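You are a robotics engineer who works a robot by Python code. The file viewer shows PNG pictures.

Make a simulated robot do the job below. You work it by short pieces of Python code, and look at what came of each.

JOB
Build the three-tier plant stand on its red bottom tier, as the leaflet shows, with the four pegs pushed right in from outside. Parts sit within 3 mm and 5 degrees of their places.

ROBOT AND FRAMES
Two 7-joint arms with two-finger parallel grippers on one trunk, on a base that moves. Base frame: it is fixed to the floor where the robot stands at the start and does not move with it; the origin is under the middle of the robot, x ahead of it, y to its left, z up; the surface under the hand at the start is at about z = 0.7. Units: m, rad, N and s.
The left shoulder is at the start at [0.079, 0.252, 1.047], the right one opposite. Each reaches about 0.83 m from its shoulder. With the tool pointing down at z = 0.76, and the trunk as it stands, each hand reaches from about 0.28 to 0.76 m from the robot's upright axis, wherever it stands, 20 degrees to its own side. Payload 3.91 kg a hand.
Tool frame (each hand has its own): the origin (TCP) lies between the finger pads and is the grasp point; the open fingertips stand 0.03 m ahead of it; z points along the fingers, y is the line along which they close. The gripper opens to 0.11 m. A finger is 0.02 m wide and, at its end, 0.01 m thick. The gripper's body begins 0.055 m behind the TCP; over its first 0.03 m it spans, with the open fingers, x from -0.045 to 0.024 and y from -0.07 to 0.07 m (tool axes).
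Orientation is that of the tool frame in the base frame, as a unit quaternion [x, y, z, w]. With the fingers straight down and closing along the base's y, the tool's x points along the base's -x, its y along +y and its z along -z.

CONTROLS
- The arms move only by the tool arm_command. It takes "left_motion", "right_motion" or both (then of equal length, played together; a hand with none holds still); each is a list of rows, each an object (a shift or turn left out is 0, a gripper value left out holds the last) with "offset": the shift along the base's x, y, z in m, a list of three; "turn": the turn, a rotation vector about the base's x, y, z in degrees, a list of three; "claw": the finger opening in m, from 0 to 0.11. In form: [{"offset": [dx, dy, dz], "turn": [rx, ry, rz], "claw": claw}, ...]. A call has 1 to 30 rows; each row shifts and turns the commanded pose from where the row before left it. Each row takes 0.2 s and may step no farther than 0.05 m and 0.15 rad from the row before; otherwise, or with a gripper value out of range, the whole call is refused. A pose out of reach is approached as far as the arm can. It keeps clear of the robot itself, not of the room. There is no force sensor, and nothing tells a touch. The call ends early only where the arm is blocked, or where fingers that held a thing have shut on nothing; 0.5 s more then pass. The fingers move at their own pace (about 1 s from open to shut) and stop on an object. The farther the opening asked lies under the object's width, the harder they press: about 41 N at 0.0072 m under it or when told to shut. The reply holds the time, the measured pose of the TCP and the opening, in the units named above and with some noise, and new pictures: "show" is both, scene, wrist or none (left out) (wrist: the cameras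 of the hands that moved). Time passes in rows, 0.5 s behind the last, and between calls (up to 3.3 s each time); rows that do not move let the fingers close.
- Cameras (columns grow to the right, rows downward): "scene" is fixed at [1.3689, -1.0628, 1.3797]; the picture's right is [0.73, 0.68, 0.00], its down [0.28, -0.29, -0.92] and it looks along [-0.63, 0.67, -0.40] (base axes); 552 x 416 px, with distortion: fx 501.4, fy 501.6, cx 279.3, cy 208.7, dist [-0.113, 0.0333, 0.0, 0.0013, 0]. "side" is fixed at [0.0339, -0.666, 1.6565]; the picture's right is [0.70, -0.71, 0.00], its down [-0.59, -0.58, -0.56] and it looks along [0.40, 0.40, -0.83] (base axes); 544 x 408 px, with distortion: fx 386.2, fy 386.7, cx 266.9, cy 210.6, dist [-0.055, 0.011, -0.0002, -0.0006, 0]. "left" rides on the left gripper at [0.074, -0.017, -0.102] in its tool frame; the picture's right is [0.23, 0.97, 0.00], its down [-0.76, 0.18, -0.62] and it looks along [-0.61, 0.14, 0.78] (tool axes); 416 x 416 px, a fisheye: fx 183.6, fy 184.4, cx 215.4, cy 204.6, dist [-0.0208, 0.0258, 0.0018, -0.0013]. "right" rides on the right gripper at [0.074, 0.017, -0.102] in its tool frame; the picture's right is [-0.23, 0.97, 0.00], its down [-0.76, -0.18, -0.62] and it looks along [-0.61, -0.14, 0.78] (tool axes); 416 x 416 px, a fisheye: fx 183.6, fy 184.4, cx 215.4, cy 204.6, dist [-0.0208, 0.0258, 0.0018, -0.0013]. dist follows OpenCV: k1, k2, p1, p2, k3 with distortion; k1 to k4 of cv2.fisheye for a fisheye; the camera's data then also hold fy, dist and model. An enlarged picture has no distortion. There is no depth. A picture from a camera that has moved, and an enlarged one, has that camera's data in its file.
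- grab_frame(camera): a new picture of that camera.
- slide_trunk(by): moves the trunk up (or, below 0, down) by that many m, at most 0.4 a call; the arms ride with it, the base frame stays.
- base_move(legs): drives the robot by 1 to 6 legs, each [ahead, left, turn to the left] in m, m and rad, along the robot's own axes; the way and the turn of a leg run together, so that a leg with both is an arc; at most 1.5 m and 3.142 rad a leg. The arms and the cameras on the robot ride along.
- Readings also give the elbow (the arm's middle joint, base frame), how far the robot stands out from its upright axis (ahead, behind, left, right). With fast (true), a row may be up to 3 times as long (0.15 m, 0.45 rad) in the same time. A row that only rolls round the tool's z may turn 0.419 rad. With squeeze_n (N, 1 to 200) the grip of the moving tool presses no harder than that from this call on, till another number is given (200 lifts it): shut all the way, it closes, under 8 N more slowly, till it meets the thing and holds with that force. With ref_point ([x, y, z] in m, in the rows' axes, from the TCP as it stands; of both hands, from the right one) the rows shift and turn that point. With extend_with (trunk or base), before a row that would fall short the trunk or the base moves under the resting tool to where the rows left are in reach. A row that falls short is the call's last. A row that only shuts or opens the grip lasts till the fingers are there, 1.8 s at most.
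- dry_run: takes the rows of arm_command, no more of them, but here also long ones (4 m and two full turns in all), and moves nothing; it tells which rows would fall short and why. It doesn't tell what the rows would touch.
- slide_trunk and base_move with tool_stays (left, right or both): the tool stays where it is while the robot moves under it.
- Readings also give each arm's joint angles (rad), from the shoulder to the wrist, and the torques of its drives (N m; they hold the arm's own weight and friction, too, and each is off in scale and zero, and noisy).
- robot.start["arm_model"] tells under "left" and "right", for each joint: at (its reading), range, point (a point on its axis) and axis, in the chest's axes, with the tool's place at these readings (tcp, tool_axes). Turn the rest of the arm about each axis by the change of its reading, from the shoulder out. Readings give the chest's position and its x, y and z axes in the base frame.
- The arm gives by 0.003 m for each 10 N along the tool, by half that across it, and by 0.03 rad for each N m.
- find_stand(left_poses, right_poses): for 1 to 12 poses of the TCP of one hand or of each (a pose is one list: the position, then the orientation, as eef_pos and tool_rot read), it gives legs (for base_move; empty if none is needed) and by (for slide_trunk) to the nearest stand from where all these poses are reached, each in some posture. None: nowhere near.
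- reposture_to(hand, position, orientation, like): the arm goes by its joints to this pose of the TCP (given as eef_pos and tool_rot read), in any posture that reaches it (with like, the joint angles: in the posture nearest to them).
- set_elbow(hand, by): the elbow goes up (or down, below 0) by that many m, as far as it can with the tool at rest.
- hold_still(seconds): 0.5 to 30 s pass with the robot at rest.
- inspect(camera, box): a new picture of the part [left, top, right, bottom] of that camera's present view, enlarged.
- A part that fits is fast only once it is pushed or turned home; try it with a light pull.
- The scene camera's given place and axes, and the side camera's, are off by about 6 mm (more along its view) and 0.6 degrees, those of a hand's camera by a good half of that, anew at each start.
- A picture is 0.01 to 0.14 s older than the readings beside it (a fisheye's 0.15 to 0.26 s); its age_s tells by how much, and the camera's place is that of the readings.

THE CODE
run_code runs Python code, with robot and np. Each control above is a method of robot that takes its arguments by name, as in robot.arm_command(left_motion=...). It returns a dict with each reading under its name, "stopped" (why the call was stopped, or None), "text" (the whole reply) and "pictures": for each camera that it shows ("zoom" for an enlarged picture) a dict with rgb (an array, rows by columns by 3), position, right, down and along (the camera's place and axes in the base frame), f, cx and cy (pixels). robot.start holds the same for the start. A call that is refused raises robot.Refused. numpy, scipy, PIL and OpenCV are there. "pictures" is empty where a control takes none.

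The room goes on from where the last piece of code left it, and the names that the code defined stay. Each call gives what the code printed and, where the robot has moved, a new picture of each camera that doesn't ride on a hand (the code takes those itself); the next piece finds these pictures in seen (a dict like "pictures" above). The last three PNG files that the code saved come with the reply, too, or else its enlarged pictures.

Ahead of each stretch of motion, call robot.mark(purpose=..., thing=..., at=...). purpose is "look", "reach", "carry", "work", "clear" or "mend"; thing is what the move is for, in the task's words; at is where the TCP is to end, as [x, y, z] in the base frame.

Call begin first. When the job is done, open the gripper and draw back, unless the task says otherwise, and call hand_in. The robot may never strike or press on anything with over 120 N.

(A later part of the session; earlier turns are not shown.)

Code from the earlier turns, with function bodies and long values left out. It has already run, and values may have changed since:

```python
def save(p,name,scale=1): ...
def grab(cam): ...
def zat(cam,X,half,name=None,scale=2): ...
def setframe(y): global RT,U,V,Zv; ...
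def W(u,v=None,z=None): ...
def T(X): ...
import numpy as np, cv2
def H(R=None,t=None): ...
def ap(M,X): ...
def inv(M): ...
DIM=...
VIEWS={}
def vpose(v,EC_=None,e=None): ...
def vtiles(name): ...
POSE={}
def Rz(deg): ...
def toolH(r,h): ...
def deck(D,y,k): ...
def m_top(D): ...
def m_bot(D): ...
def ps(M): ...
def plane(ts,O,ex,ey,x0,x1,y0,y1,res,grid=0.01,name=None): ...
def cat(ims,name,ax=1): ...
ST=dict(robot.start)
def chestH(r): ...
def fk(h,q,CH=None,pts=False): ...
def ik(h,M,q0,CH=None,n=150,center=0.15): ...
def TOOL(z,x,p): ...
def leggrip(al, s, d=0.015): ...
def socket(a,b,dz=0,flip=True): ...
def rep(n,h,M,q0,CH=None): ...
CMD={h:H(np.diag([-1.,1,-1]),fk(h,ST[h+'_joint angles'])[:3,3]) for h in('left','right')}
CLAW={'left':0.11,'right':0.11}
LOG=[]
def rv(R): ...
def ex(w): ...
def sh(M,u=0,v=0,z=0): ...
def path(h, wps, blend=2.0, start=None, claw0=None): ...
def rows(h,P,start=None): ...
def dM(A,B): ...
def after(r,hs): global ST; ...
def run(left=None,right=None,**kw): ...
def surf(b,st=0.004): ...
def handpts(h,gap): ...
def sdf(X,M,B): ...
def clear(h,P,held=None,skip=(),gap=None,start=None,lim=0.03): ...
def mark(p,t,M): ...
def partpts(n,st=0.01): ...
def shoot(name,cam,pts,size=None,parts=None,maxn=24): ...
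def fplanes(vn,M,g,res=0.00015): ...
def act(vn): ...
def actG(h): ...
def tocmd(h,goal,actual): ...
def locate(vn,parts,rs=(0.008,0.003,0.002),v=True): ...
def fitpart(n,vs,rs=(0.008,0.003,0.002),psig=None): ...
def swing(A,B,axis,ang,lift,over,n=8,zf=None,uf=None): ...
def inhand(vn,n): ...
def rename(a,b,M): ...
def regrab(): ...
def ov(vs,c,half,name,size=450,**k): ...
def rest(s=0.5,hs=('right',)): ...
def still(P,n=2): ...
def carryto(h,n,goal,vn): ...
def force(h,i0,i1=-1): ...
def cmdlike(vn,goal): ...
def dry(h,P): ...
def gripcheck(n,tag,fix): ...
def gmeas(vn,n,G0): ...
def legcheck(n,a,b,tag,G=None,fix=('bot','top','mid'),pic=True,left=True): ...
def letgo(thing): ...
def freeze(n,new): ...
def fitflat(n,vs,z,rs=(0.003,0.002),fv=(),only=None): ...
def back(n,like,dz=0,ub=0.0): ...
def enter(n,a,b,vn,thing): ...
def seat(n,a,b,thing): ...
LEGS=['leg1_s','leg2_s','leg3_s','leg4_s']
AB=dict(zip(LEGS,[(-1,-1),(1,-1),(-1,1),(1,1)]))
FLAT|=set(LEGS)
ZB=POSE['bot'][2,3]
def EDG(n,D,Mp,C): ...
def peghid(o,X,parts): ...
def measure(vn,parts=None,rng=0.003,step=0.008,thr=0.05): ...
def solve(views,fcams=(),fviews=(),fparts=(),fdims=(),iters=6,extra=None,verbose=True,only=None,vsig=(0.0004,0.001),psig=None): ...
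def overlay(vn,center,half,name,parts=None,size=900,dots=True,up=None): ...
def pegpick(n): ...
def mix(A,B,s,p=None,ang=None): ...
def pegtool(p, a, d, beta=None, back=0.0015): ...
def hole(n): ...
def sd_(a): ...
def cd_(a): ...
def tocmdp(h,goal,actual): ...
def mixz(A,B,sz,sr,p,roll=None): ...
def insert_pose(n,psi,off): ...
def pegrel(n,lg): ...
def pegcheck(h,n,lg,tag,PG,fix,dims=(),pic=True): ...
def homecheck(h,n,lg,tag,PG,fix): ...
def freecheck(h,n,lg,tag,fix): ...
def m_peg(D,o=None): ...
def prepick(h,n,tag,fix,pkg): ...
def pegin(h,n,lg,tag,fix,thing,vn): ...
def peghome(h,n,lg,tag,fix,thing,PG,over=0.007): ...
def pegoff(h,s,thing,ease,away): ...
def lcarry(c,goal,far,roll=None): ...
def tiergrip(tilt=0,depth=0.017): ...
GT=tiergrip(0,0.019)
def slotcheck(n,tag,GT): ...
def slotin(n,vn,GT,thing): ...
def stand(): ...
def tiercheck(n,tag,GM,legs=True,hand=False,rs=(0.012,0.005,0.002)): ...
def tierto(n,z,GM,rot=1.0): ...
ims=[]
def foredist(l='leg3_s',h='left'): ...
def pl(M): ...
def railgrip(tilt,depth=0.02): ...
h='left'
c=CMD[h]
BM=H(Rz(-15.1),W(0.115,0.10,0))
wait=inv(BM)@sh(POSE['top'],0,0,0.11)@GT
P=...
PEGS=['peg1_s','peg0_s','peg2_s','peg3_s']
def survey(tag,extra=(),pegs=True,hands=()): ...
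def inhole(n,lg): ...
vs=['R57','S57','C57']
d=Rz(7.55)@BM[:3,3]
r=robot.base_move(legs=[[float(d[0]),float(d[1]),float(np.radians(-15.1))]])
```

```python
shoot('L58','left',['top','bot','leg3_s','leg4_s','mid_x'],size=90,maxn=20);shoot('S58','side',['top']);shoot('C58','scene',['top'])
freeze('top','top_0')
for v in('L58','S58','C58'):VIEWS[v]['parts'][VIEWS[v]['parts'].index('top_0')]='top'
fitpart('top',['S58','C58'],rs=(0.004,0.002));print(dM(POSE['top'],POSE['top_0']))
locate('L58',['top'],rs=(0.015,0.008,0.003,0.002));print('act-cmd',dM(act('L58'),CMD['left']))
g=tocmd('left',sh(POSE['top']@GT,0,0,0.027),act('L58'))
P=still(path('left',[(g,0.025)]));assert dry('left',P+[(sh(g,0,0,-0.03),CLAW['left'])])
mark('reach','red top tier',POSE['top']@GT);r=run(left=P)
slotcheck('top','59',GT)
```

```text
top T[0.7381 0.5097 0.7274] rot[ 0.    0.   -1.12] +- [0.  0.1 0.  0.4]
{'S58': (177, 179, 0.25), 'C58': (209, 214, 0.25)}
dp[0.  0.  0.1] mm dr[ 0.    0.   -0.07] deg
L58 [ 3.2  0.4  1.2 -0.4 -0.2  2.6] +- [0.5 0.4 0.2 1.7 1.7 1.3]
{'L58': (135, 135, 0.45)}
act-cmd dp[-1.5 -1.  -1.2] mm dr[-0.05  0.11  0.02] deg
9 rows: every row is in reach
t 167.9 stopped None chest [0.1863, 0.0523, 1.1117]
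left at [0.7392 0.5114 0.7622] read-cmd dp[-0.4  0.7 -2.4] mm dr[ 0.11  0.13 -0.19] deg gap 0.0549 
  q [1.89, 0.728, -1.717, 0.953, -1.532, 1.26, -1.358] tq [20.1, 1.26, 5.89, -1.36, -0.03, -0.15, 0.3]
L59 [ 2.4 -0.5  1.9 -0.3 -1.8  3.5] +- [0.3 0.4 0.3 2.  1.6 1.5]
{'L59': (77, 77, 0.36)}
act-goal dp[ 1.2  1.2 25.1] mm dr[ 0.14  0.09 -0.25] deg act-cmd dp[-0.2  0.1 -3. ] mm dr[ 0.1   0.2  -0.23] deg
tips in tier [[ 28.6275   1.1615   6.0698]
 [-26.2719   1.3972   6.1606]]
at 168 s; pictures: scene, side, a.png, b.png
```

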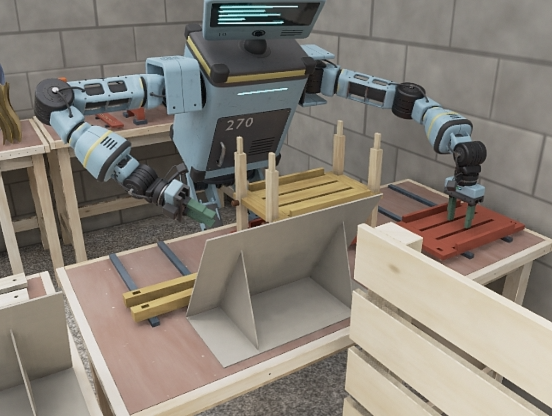

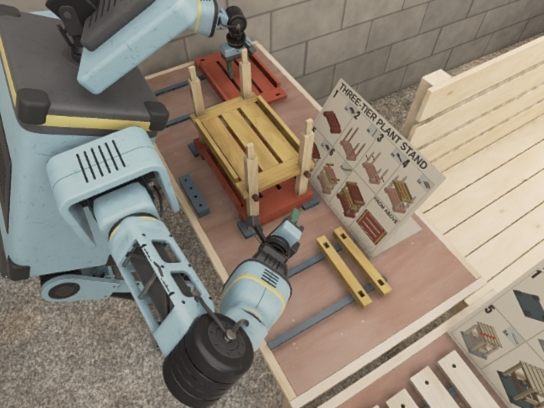

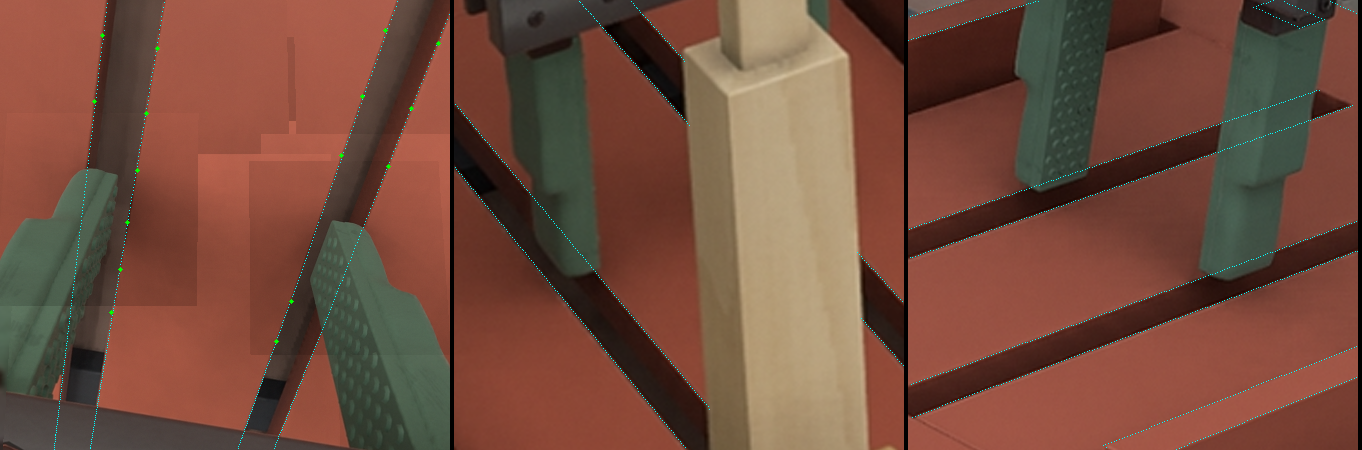

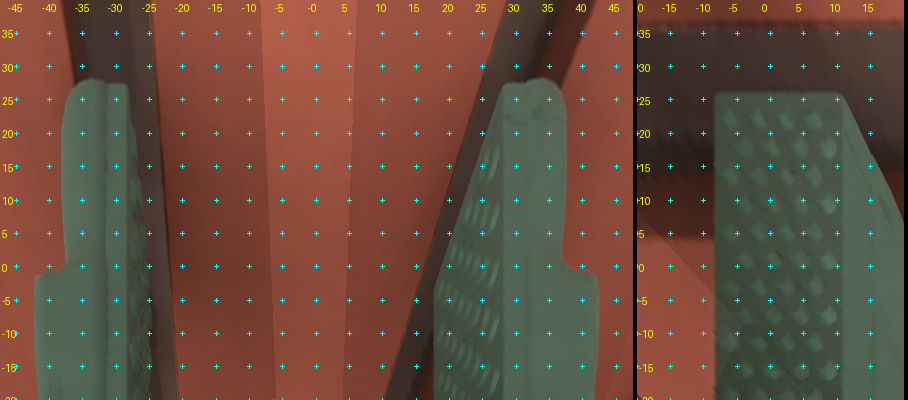

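```python
def slotin(n,vn,GT,thing):
    g=tocmdp('left',POSE[n]@GT,act(vn));g0=sh(g,0,0,0.014);z0=LOG[-1]['G']['left'][2,3]-CMD['left'][2,3];cl=CLAW['left']
    mark('reach',thing,g);r=run(left=[(sh(g,0,0,0.0225),cl),(sh(g,0,0,0.018),cl),(g0,cl)])
    e=LOG[-1]['G']['left'][2,3]-CMD['left'][2,3]-z0;print('short by',e,force('left',-2))
    if e>0.002 or r['stopped']: return False
    r=run(left=still(path('left',[(g,0.007)],blend=0),1)+[(g,0.0)]);print('short by',LOG[-1]['G']['left'][2,3]-CMD['left'][2,3]-z0,force('left',-3));return True
ok=slotin('top','L59',GT,'red top tier');print(ok)
rename('top','top_g',POSE['top']);FLAT.add('top_g')
shoot('S60a','side',['top_g']);shoot('C60a','scene',['top_g']);fitpart('top_g',['S60a','C60a'],rs=(0.004,0.002));print(dM(POSE['top_g'],POSE['top']))
slotcheck('top_g','60',GT)
```

```text
t 168.9 stopped None chest [0.1864, 0.0523, 1.1117]
left at [0.738  0.5097 0.7537] read-cmd dp[-0.4  0.2  0.2] mm dr[ 0.11  0.13 -0.19] deg gap 0.0549 
  q [1.874, 0.721, -1.717, 0.946, -1.536, 1.244, -1.358] tq [19.84, 1.41, 5.77, -1.41, -0.06, -0.11, 0.28]
short by 0.001915083191404543 [-0.2  0.2 -0.3]
t 170.6 stopped None chest [0.1863, 0.0523, 1.1117]
left at [0.7388 0.5102 0.7409] read-cmd dp[0.4 0.6 1.4] mm dr[ 0.11  0.13 -0.19] deg gap 0.0516 
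  q [1.848, 0.705, -1.716, 0.913, -1.534, 1.223, -1.372] tq [20.41, 1.5, 5.33, -1.22, -0.06, -0.09, 0.34]
short by 0.002715083191404566 [-0.3  0.2  0. ]
True
top_g T[0.7382 0.5097 0.7275] rot[ 0.    0.   -1.07] +- [0.1 0.1 0.1 0.5]
{'S60a': (132, 132, 0.51), 'C60a': (171, 176, 0.41)}
dp[ 0.1 -0.1  0.1] mm dr[0.   0.   0.05] deg
L60 [ 1.6 -1.1  1.9  0.9 -0.7  0.2] +- [0.5 1.5 1.2 2.5 1.6 2.1]
{'L60': (57, 57, 0.31)}
act-goal dp[-0.3  0.   2.3] mm dr[ 0.2   0.01 -0.16] deg act-cmd dp[-0.5  0.1 -0.7] mm dr[ 0.15  0.11 -0.09] deg
tips in tier [[ 25.4902   0.0604 -16.7045]
 [-26.1096   0.2022 -16.6932]]
at 171 s; pictures: scene, side, a.png, b.png
```

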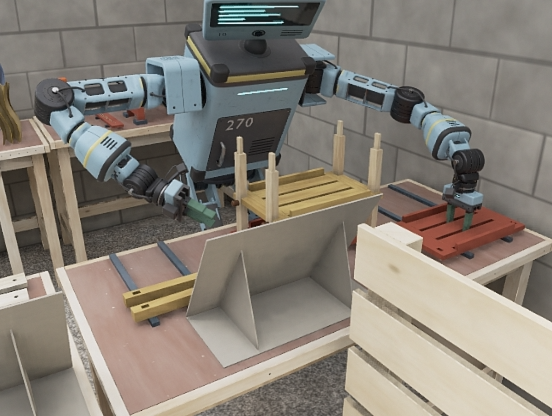

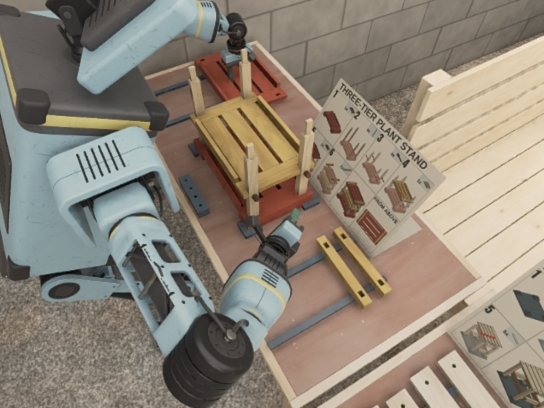

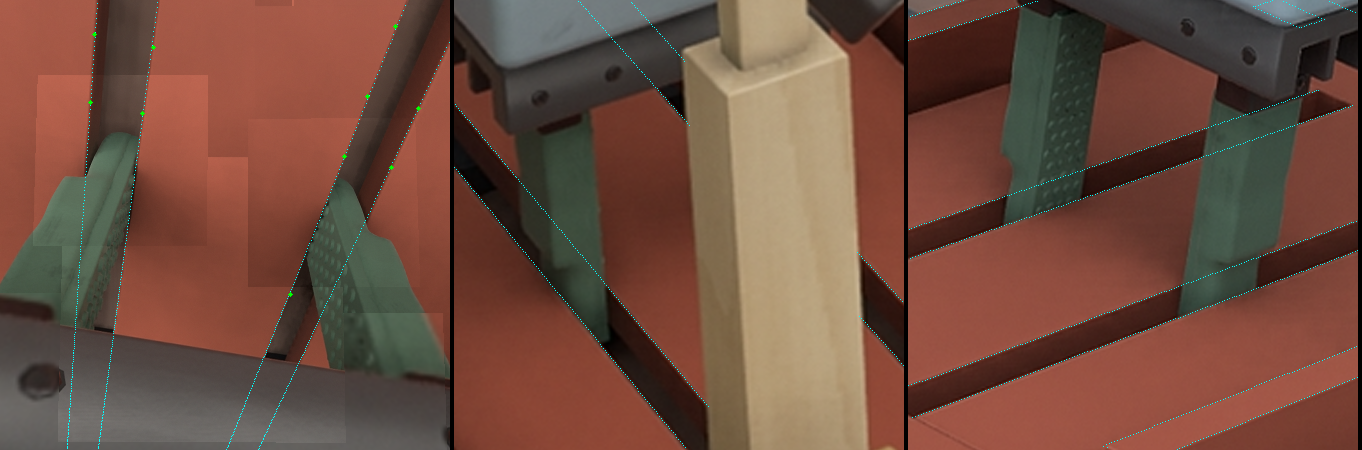

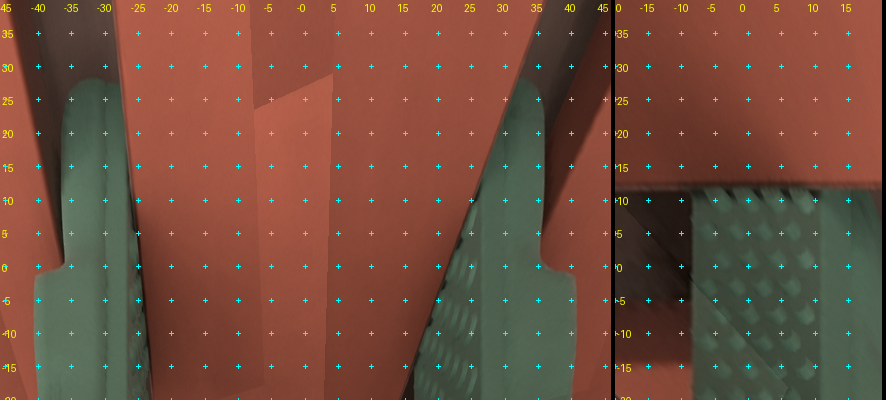

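```python
h='left';c=CMD[h];GM=inv(POSE['top_g'])@act('L60');SD=stand();print(ps(SD))
goal=cmdlike('L60',sh(SD,0,0,1.053)@GM)
P=path(h,[(sh(c,0,0,0.03),0.02),(sh(c,-0.015,0,0.25),0.045),(mix(c,goal,0.2,T(c[:3,3])+[-0.04,-0.02,0.36]),0.045),(sh(goal,0.004,0.01,0.03),0.045),(goal,0.012)],blend=3)
ok=dry(h,P);clear(h,P,held=('top',inv(GM)),skip=['top_g'],gap=0.052,lim=0.06)
q=ST['left_joint angles'];mx=0
for M,_ in P:q,e,mg,J=ik(h,M,q,n=20,center=0.02);mx=max(mx,T(J[3])[1])
print('elbow max v',mx,q)
```

```text
T[0.558  0.0798 0.    ] rot[0.  0.  0.1]
24 rows: every row is in reach
clear: {'fing-table': (11, 0), 'held-table': (15, 0), 'held-leg3_s': (15, 23), 'held-leg4_s': (15, 23), 'held-leg1_s': (16, 23), 'held-leg2_s': (16, 23), 'fing-leg4_s': (43, 16), 'held-peg3_s': (53, 4), 'held-bot': (58, 0)} ik 0.18 0.0
elbow max v 0.5814514397343357 [ 2.4777  0.1806 -1.5733  1.6145 -1.1854  1.6209 -0.1233]
at 171 s; pictures: scene, side
```

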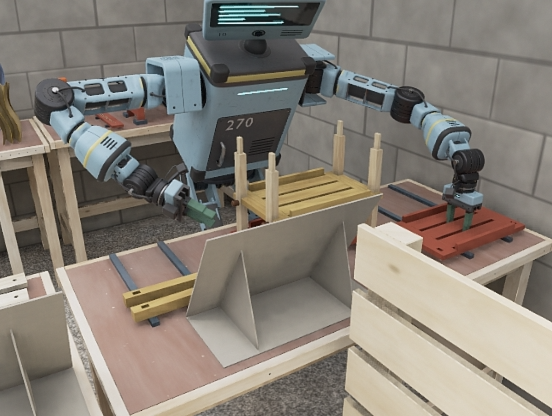

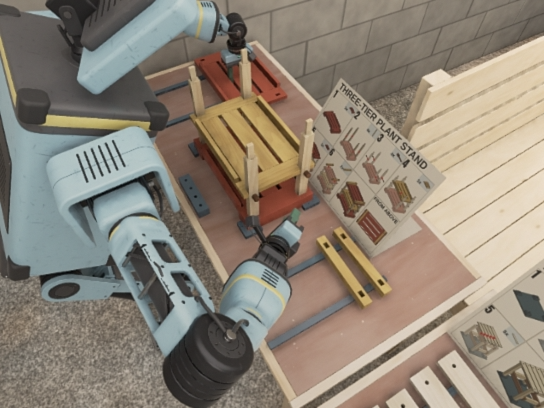

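```python
mark('carry','red top tier',goal);r=run(left=still(P));print(T(r['left_elbow']),force('left',-2))
rename('top_g','top_h',POSE['top_g']);tiercheck('top_h','61',GM,rs=(0.02,0.012,0.005,0.002))
```

```text
t 176.8 stopped None chest [0.1867, 0.0522, 1.1113]
left at [0.5573 0.0796 1.065 ] read-cmd dp[-0.9 -0.1  0. ] mm dr[0.2  0.05 0.27] deg gap 0.0516 
  q [2.463, 0.18, -1.555, 1.618, -1.197, 1.637, -0.108] tq [20.33, 1.6, 9.03, -3.57, -0.07, -0.12, 0.35]
[0.4942 0.3794 1.2225] [ 0.3 -0.6  7.5]
top_h T[0.557  0.0796 1.0523] rot[0.02 0.05 0.43] +- [0.1 0.1 0.  0.3 0.4 0.4]
{'S61': (179, 183, 0.39), 'C61': (210, 220, 0.65)}
leg1_s T[ 0.4784 -0.0854  0.7129] rot[   0.03    0.   -179.64] +- [0.2 0.2 0.2 0.8 0.7 5.3]
leg2_s T[ 0.6382 -0.0856  0.7128] rot[   0.06    0.   -179.49] +- [0.3 0.2 0.1 0.9 1.1 5.8]
leg3_s T[0.4781 0.2447 0.7124] rot[  -0.12    0.02 -180.  ] +- [0.3 0.4 0.5 2.1 1.5 9.3]
leg4_s T[0.6376 0.2452 0.7124] rot[  0.13   0.3  179.11] +- [0.3 0.4 0.5 5.1 3.2 9.7]
{'S61': (131, 139, 0.21), 'C61': (185, 193, 0.28)}
to stand dp[  -1.    -0.2 1052.3] mm dr[0.02 0.05 0.33] deg act-cmd dp[-1.4 -0.1 -1.4] mm dr[0.17 0.17 0.24] deg
leg1_s tenon in tier, off its place, mm [  0.1   0.8 -28.5]
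leg2_s tenon in tier, off its place, mm [ -0.   -0.5 -28.5]
leg3_s tenon in tier, off its place, mm [  2.2   0.1 -29.2]
leg4_s tenon in tier, off its place, mm [  0.3   0.7 -29. ]
at 177 s; pictures: scene, side, a.png
```

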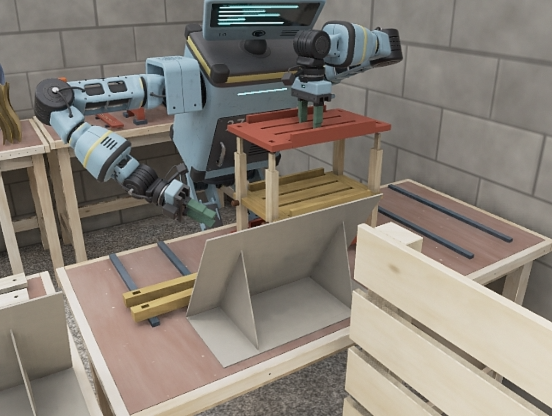

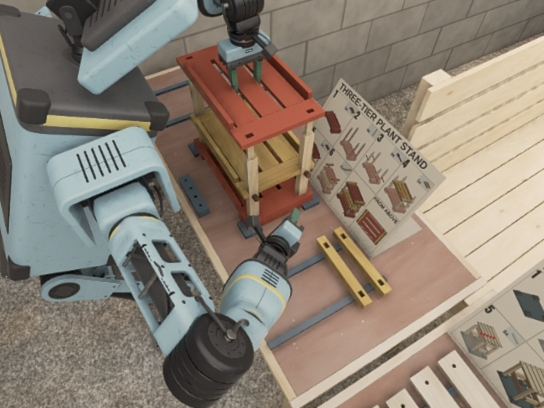

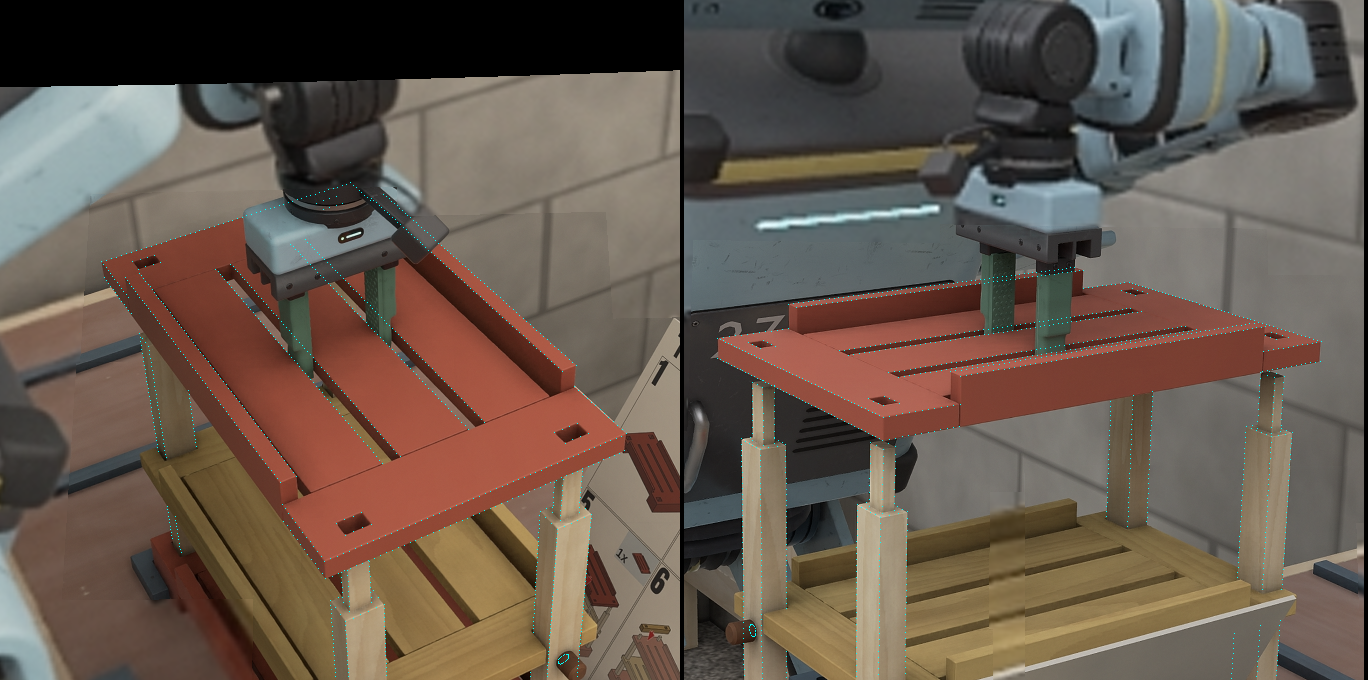

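```python
for l in LEGS:POSE[l]=POSE[l+'_61'].copy()
g=tierto('top_h',1.0415,GM,1.0)
mark('carry','red top tier',g);r=run(left=still(path(h,[(g,0.005)],blend=0)));print(force('left',-2))
rename('top_h','top_i',POSE['top_h']);tiercheck('top_i','62',GM,legs=False,rs=(0.02,0.012,0.005,0.002))
save(grab('right'),'b.png',1.5)
```

```text
t 177.9 stopped None chest [0.1867, 0.0523, 1.1113]
left at [0.5589 0.0805 1.0546] read-cmd dp[-0.2  0.6  0.4] mm dr[0.2  0.27 0.12] deg gap 0.0516 
  q [2.445, 0.183, -1.566, 1.628, -1.215, 1.623, -0.115] tq [20.42, 2.16, 9.17, -3.87, -0.06, -0.09, 0.3]
[0.1 0.2 0.7]
top_i T[0.5585 0.0803 1.0414] rot[ 0.03  0.07 -0.11] +- [0.1 0.1 0.  0.3 0.4 0.4]
{'S62': (182, 182, 0.31), 'C62': (210, 218, 0.6)}
to stand dp[   0.5    0.5 1041.4] mm dr[ 0.03  0.07 -0.21] deg act-cmd dp[-0.9  0.4 -1.5] mm dr[0.2  0.24 0.03] deg
leg1_s tenon in tier, off its place, mm [  0.3  -0.5 -18.1]
leg2_s tenon in tier, off its place, mm [  0.   -0.2 -17.9]
leg3_s tenon in tier, off its place, mm [ -0.7  -1.1 -18.4]
leg4_s tenon in tier, off its place, mm [ -1.5  -0.2 -18.1]
at 178 s; pictures: scene, side, a.png, b.png
```

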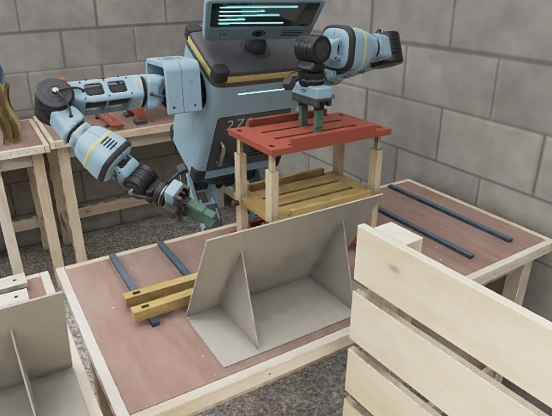

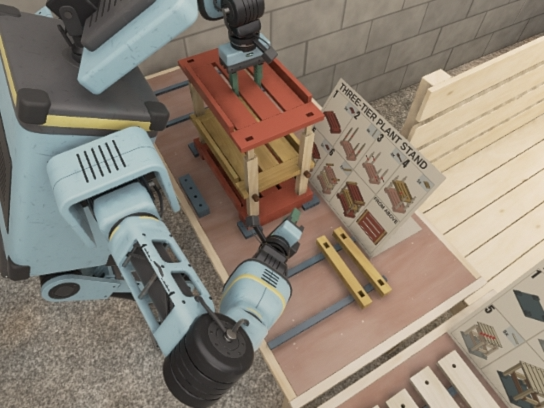

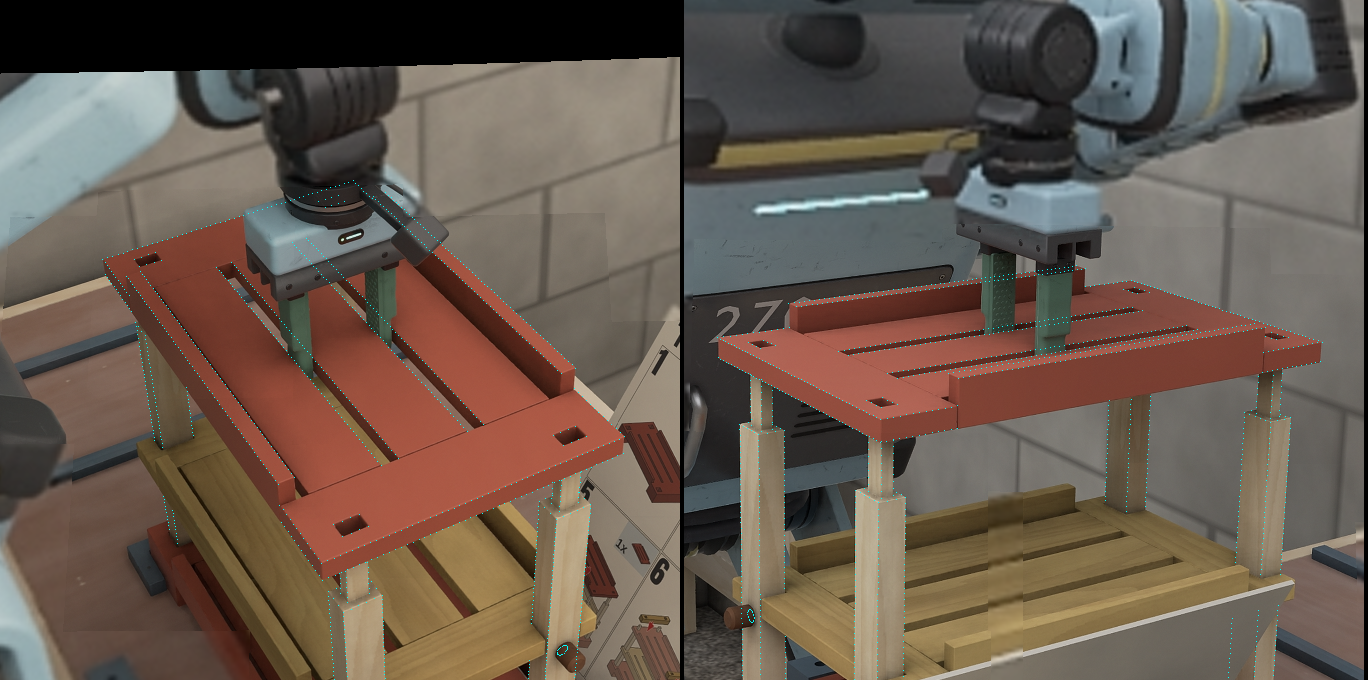

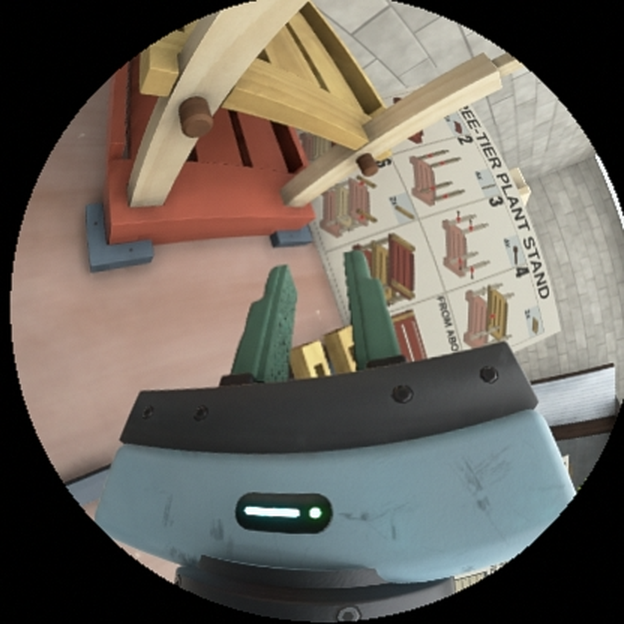

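```python
g=tierto('top_i',1.0402,GM,0.8)
mark('carry','red top tier',g);r=run(left=still([(g,0.0)]));print(force('left',-2))
rename('top_i','top_j',POSE['top_i']);tiercheck('top_j','63',GM,legs=False,rs=(0.02,0.012,0.005,0.002))
```

```text
t 178.6 stopped None chest [0.1867, 0.0522, 1.1113]
left at [0.5582 0.0795 1.0531] read-cmd dp[-0.5  0.1  0.1] mm dr[ 0.16  0.24 -0.05] deg gap 0.0516 
  q [2.443, 0.183, -1.566, 1.63, -1.216, 1.621, -0.115] tq [20.11, 2.1, 9.11, -3.92, -0.11, -0.13, 0.33]
[ 0.3 -0.2 -0.5]
top_j T[0.5589 0.0802 1.0406] rot[ 0.04  0.06 -0.11] +- [0.1 0.1 0.  0.3 0.4 0.4]
{'S63': (182, 182, 0.32), 'C63': (209, 217, 0.57)}
to stand dp[   0.8    0.5 1040.6] mm dr[ 0.04  0.06 -0.21] deg act-cmd dp[-0.1  0.9 -1.1] mm dr[ 0.24  0.28 -0.14] deg
leg1_s tenon in tier, off its place, mm [ -0.1  -0.5 -17.3]
leg2_s tenon in tier, off its place, mm [ -0.3  -0.2 -17.1]
leg3_s tenon in tier, off its place, mm [ -1.   -1.1 -17.6]
leg4_s tenon in tier, off its place, mm [ -1.8  -0.2 -17.3]
at 179 s; pictures: scene, side, a.png
```

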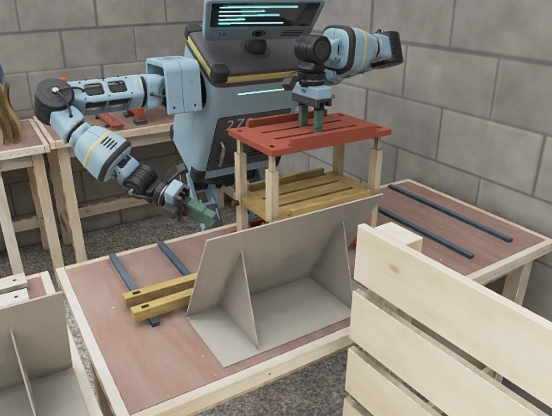

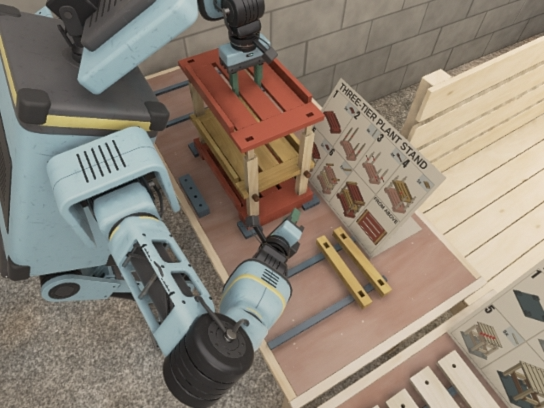

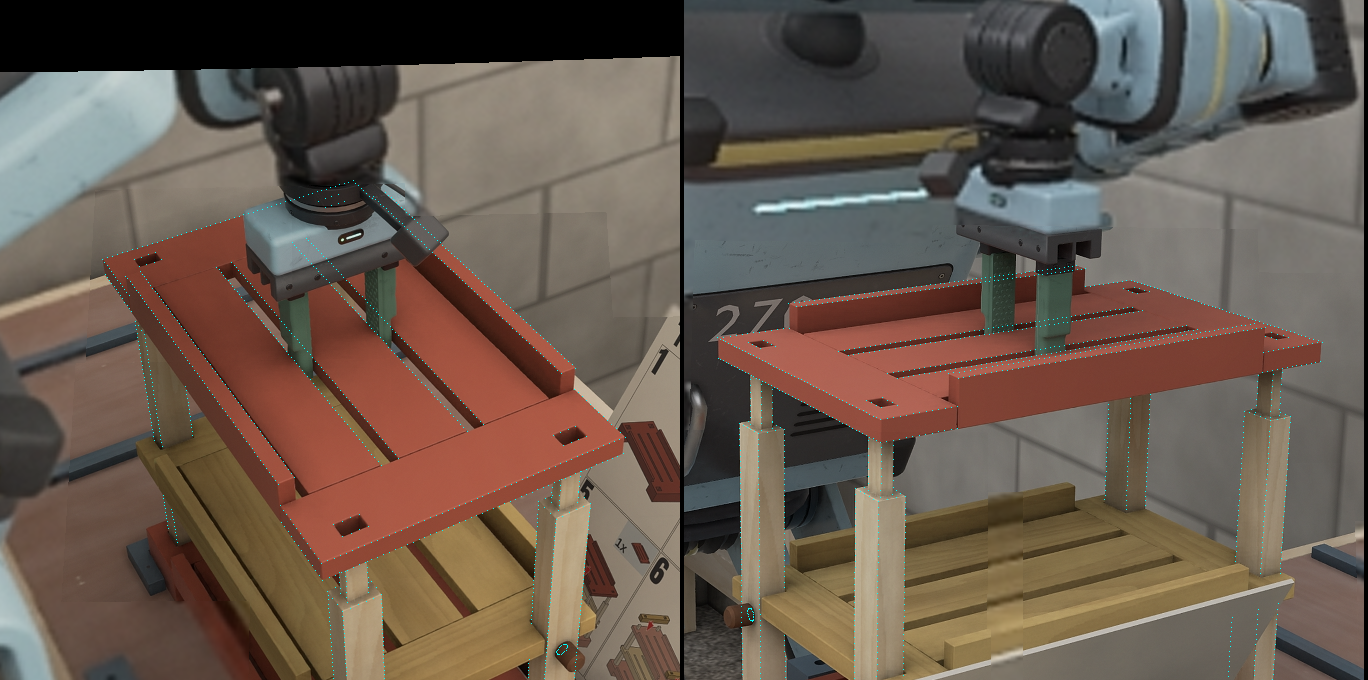

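```python
g=tierto('top_j',1.0404,GM,1.0)
mark('carry','red top tier',g);r=run(left=still([(g,0.0)]));print(force('left',-2))
rename('top_j','top_k',POSE['top_j']);tiercheck('top_k','64',GM,legs=False,rs=(0.02,0.012,0.005,0.002))
```

```text
t 179.3 stopped None chest [0.1867, 0.0522, 1.1113]
left at [0.5569 0.0808 1.0537] read-cmd dp[-0.9  1.8  0.9] mm dr[-0.01  0.02  0.07] deg gap 0.0516 
  q [2.447, 0.185, -1.566, 1.641, -1.22, 1.614, -0.099] tq [20.4, 2.55, 9.08, -3.67, -0.06, -0.17, 0.28]
[-0.2 -0.1  0.2]
top_k T[0.5576 0.0794 1.0407] rot[-0.21 -0.36  0.39] +- [0.1 0.1 0.  0.3 0.4 0.4]
{'S64': (181, 181, 0.3), 'C64': (203, 221, 0.6)}
to stand dp[  -0.5   -0.4 1040.7] mm dr[-0.21 -0.36  0.29] deg act-cmd dp[-0.6  0.5 -0.8] mm dr[ 0.02 -0.08  0.15] deg
leg1_s tenon in tier, off its place, mm [ -0.4   1.1 -17.5]
leg2_s tenon in tier, off its place, mm [ -0.6   0.1 -18.5]
leg3_s tenon in tier, off its place, mm [  1.6   0.5 -16.3]
leg4_s tenon in tier, off its place, mm [  0.8   0.1 -17.2]
at 179 s; pictures: scene, side, a.png
```

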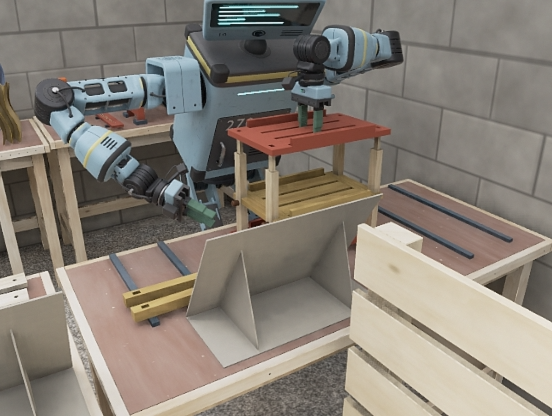

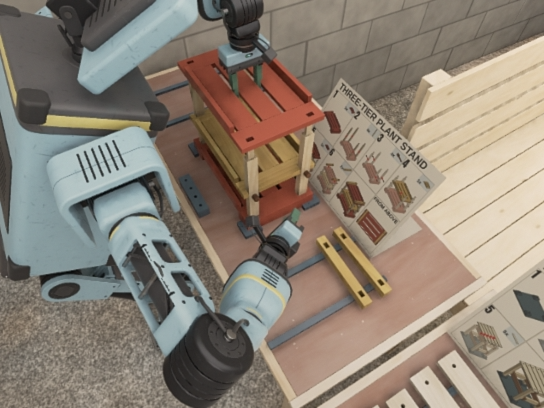

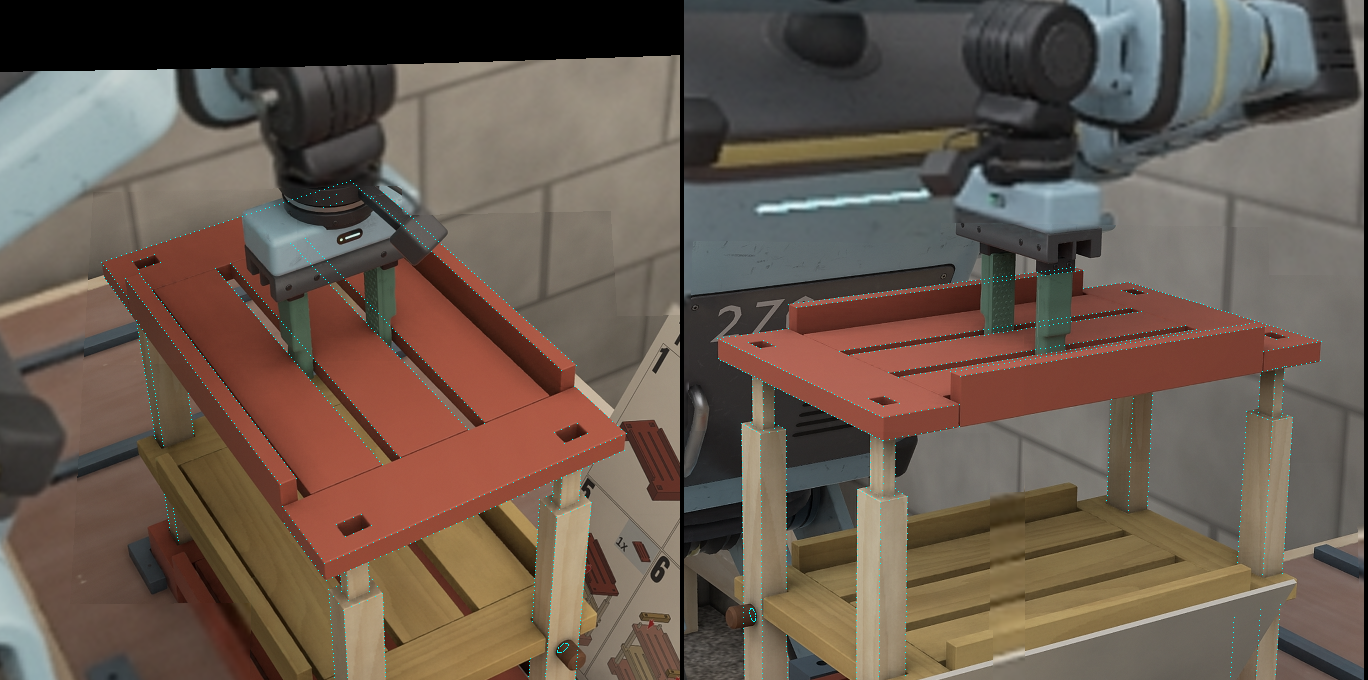

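```python
c=CMD['left'];g=H(ex(np.radians(W(0.07,0.12,-0.2)))@c[:3,:3],c[:3,3]+W(0.0007,0.00045,0.0))
mark('carry','red top tier',g);r=run(left=still([(g,0.0)]));print(force('left',-2))
rename('top_k','top_l',POSE['top_k']);tiercheck('top_l','65',GM,legs=False,rs=(0.02,0.012,0.005,0.002))
```

```text
t 180.0 stopped None chest [0.1867, 0.0522, 1.1113]
left at [0.5589 0.0803 1.0527] read-cmd dp[ 0.4  0.9 -0.1] mm dr[-0.08 -0.1   0.27] deg gap 0.0516 
  q [2.443, 0.188, -1.567, 1.641, -1.222, 1.614, -0.101] tq [19.77, 2.13, 8.91, -3.53, -0.12, -0.14, 0.34]
[ 0.2  0.1 -1.1]
top_l T[0.5585 0.0805 1.0399] rot[-0.23 -0.34  0.4 ] +- [0.1 0.1 0.  0.3 0.4 0.4]
{'S65': (182, 182, 0.32), 'C65': (213, 221, 0.64)}
to stand dp[   0.4    0.7 1039.9] mm dr[-0.22 -0.34  0.3 ] deg act-cmd dp[-0.4  1.1 -1.6] mm dr[-0.06 -0.18  0.36] deg
leg1_s tenon in tier, off its place, mm [ -1.3   0.1 -16.7]
leg2_s tenon in tier, off its place, mm [ -1.5  -1.  -17.7]
leg3_s tenon in tier, off its place, mm [  0.7  -0.5 -15.5]
leg4_s tenon in tier, off its place, mm [ -0.1  -1.  -16.3]
at 180 s; pictures: scene, side, a.png
```

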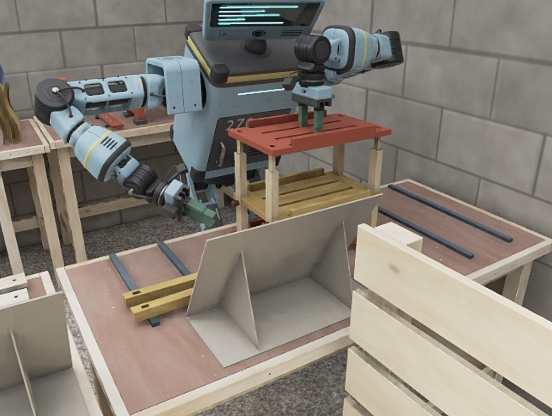

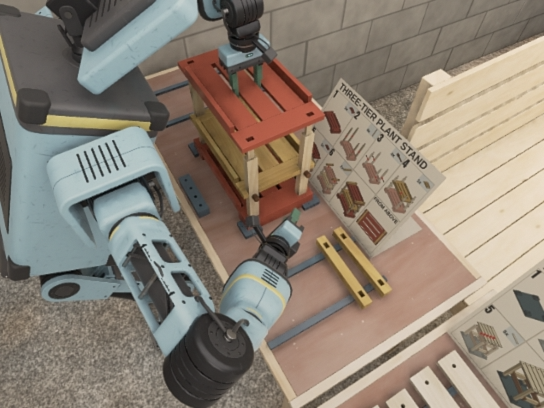

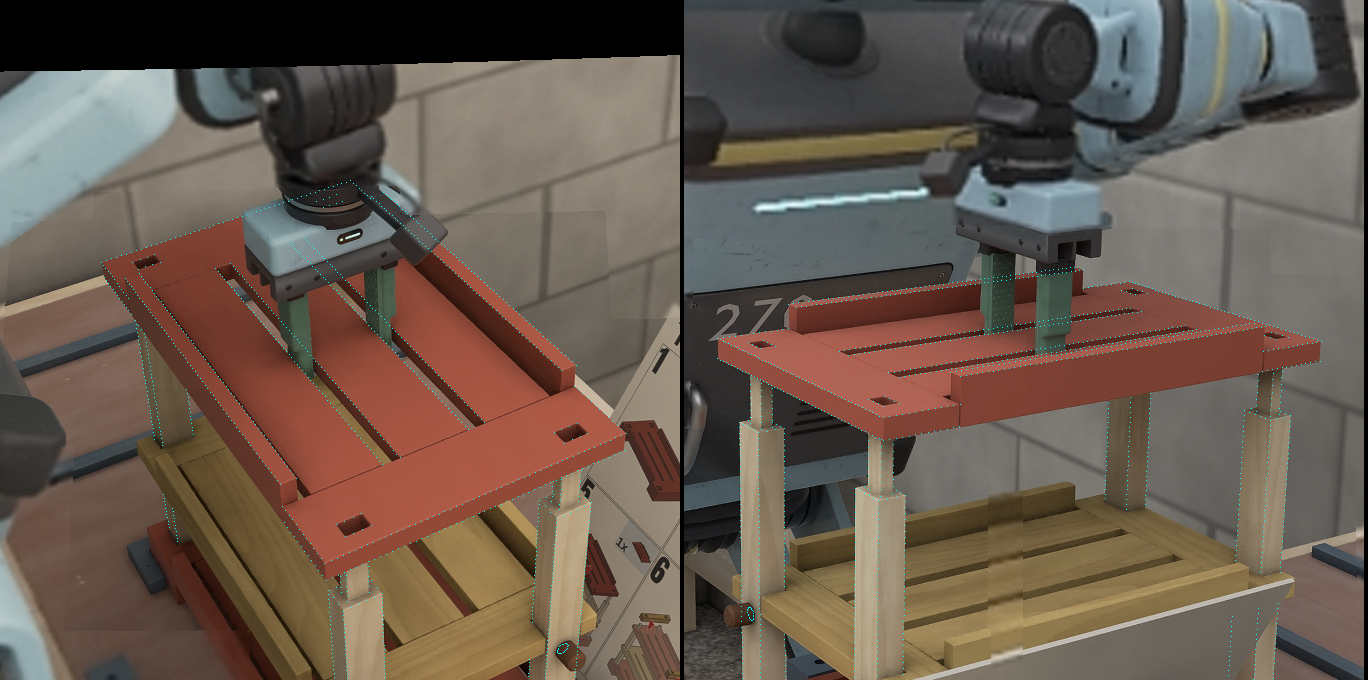

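```python
c=CMD['left'];g0=H(ex(np.radians(W(0,0,-0.06)))@c[:3,:3],c[:3,3]+W(-0.0003,-0.0004,0.0));g=sh(g0,0,0,-0.0045)
mark('carry','red top tier',g);r=run(left=still([(g0,0.0),(sh(g0,0,0,-0.0015),0.0),(sh(g0,0,0,-0.003),0.0),(g,0.0)]));print(force('left',-2))
rename('top_l','top_m',POSE['top_l']);tiercheck('top_m','66',GM,legs=True,rs=(0.02,0.012,0.005,0.002))
```

```text
t 181.3 stopped None chest [0.1867, 0.0522, 1.1113]
left at [0.5578 0.081  1.0479] read-cmd dp[-0.5  2.  -0.4] mm dr[-0.15 -0.19  0.01] deg gap 0.0516 
  q [2.436, 0.187, -1.569, 1.646, -1.229, 1.607, -0.105] tq [20.08, 1.7, 9.19, -3.6, -0.08, -0.1, 0.32]
[-0.3  0.1  0.8]
top_m T[0.5578 0.0797 1.0355] rot[-0.22 -0.32 -0.06] +- [0.1 0.1 0.  0.3 0.4 0.4]
{'S66': (182, 182, 0.36), 'C66': (209, 221, 0.65)}
leg1_s T[ 0.4784 -0.0854  0.7131] rot[   0.06    0.05 -179.71] +- [0.2 0.2 0.2 0.9 0.8 5.4]
leg2_s T[ 0.6384 -0.0856  0.7131] rot[   0.09    0.05 -179.44] +- [0.3 0.2 0.2 1.  1.1 5.9]
leg3_s T[0.478  0.2448 0.7125] rot[  -0.1     0.01 -179.75] +- [ 0.3  0.4  0.5  2.4  1.8 10.5]
leg4_s T[0.6374 0.2449 0.7125] rot[  0.19   0.19 179.26] +- [0.3 0.4 0.5 5.1 3.2 9.2]
{'S66': (119, 121, 0.22), 'C66': (148, 154, 0.24)}
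to stand dp[  -0.2   -0.1 1035.5] mm dr[-0.22 -0.32 -0.16] deg act-cmd dp[-0.8  0.8 -1.5] mm dr[-0.05 -0.16 -0.04] deg
leg1_s tenon in tier, off its place, mm [  0.5   0.1 -11.8]
leg2_s tenon in tier, off its place, mm [  0.4   0.3 -12.6]
leg3_s tenon in tier, off its place, mm [ -0.1  -0.5 -11.1]
leg4_s tenon in tier, off its place, mm [ -1.7   1.4 -11.9]
at 181 s; pictures: scene, side, a.png
```

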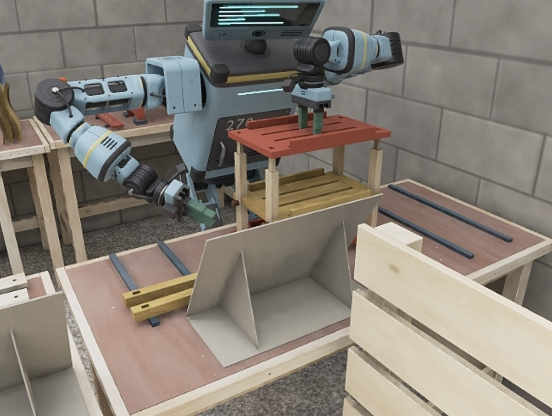

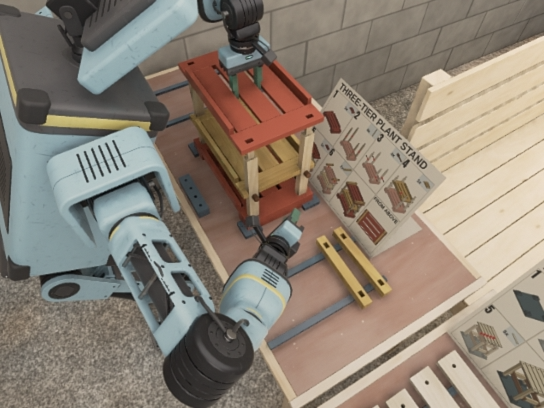

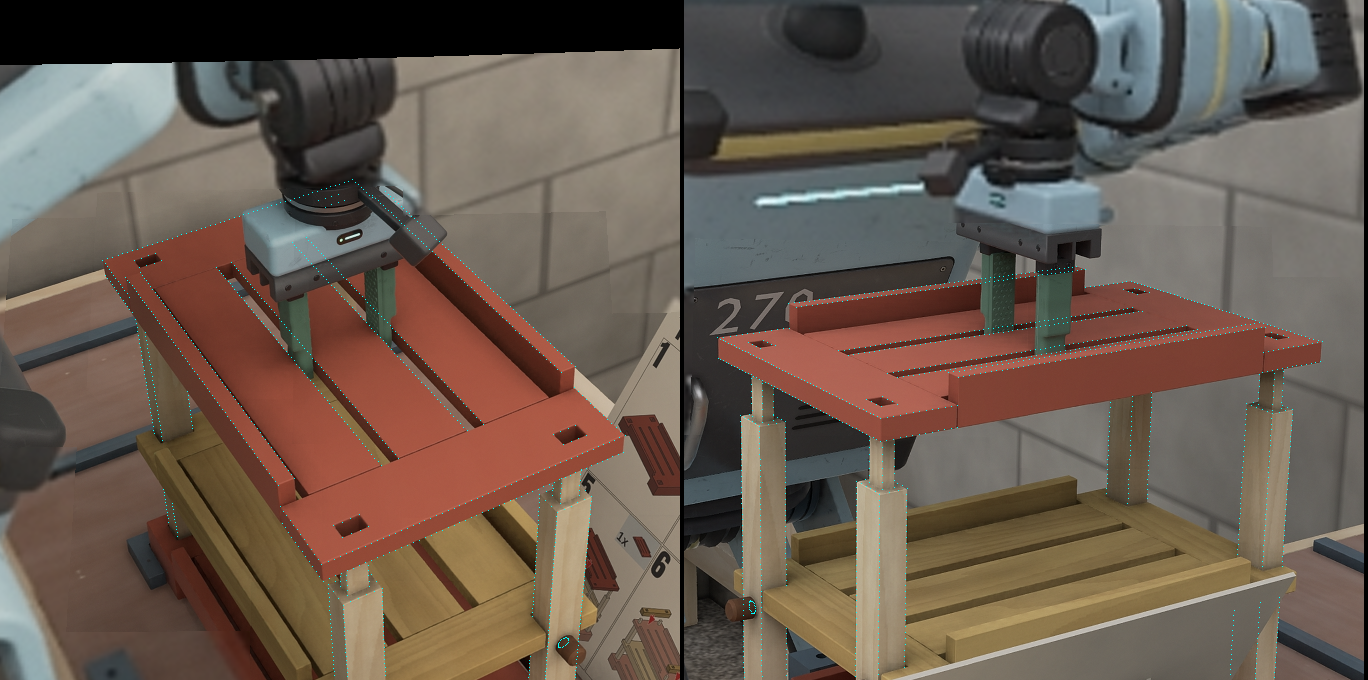

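```python
for l in LEGS:POSE[l]=POSE[l+'_61'].copy()
c=CMD['left'];g=sh(c,0.0001,-0.0001,0.9972-1.0355-0.003)
mark('carry','red top tier',g);r=run(left=still(path(h,[(sh(g,0,0,0.008),0.008),(g,0.004)],blend=1)));print(force('left',-2))
rename('top_m','top_s',POSE['top_m']);tiercheck('top_s','67',GM,legs=True,rs=(0.02,0.012,0.005,0.002))
```

```text
t 183.4 stopped None chest [0.1864, 0.0524, 1.1114]
left at [0.5583 0.0791 1.0108] read-cmd dp[-0.   0.2  3.8] mm dr[0.06 0.08 0.17] deg gap 0.0516 
  q [2.377, 0.188, -1.609, 1.681, -1.286, 1.559, -0.086] tq [16.87, 0.67, 6.8, -2.02, -0.1, -0.31, 0.34]
[-0.1 -1.1 -8.6]
top_s T[0.5576 0.079  0.9975] rot[-0.02  0.08 -0.04] +- [0.1 0.1 0.  0.3 0.5 0.5]
{'S67': (178, 182, 0.3), 'C67': (195, 198, 0.51)}
leg1_s T[ 0.4784 -0.0854  0.7128] rot[  -0.11    0.08 -179.77] +- [0.2 0.2 0.2 0.8 0.8 5.5]
leg2_s T[ 0.6384 -0.0854  0.7127] rot[  -0.08    0.1  -179.49] +- [0.3 0.2 0.2 1.  1.1 6.1]
leg3_s T[0.4779 0.2444 0.7125] rot[  -0.16    0.05 -179.94] +- [ 0.3  0.4  0.3  1.7  1.2 10.6]
leg4_s T[0.6373 0.2449 0.7118] rot[  0.34   0.59 179.56] +- [0.3 0.4 0.2 2.  1.4 9.4]
{'S67': (132, 132, 0.2), 'C67': (137, 146, 0.31)}
to stand dp[ -0.4  -0.8 997.5] mm dr[-0.02  0.08 -0.14] deg act-cmd dp[-1.   0.2  1.8] mm dr[ 0.15  0.24 -0.02] deg
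leg1_s tenon in tier, off its place, mm [ 0.4 -0.  26. ]
leg2_s tenon in tier, off its place, mm [ 0.3  0.2 26.1]
leg3_s tenon in tier, off its place, mm [-0.2 -0.6 25.7]
leg4_s tenon in tier, off its place, mm [-3.6  2.8 25.3]
at 183 s; pictures: scene, side, a.png
```

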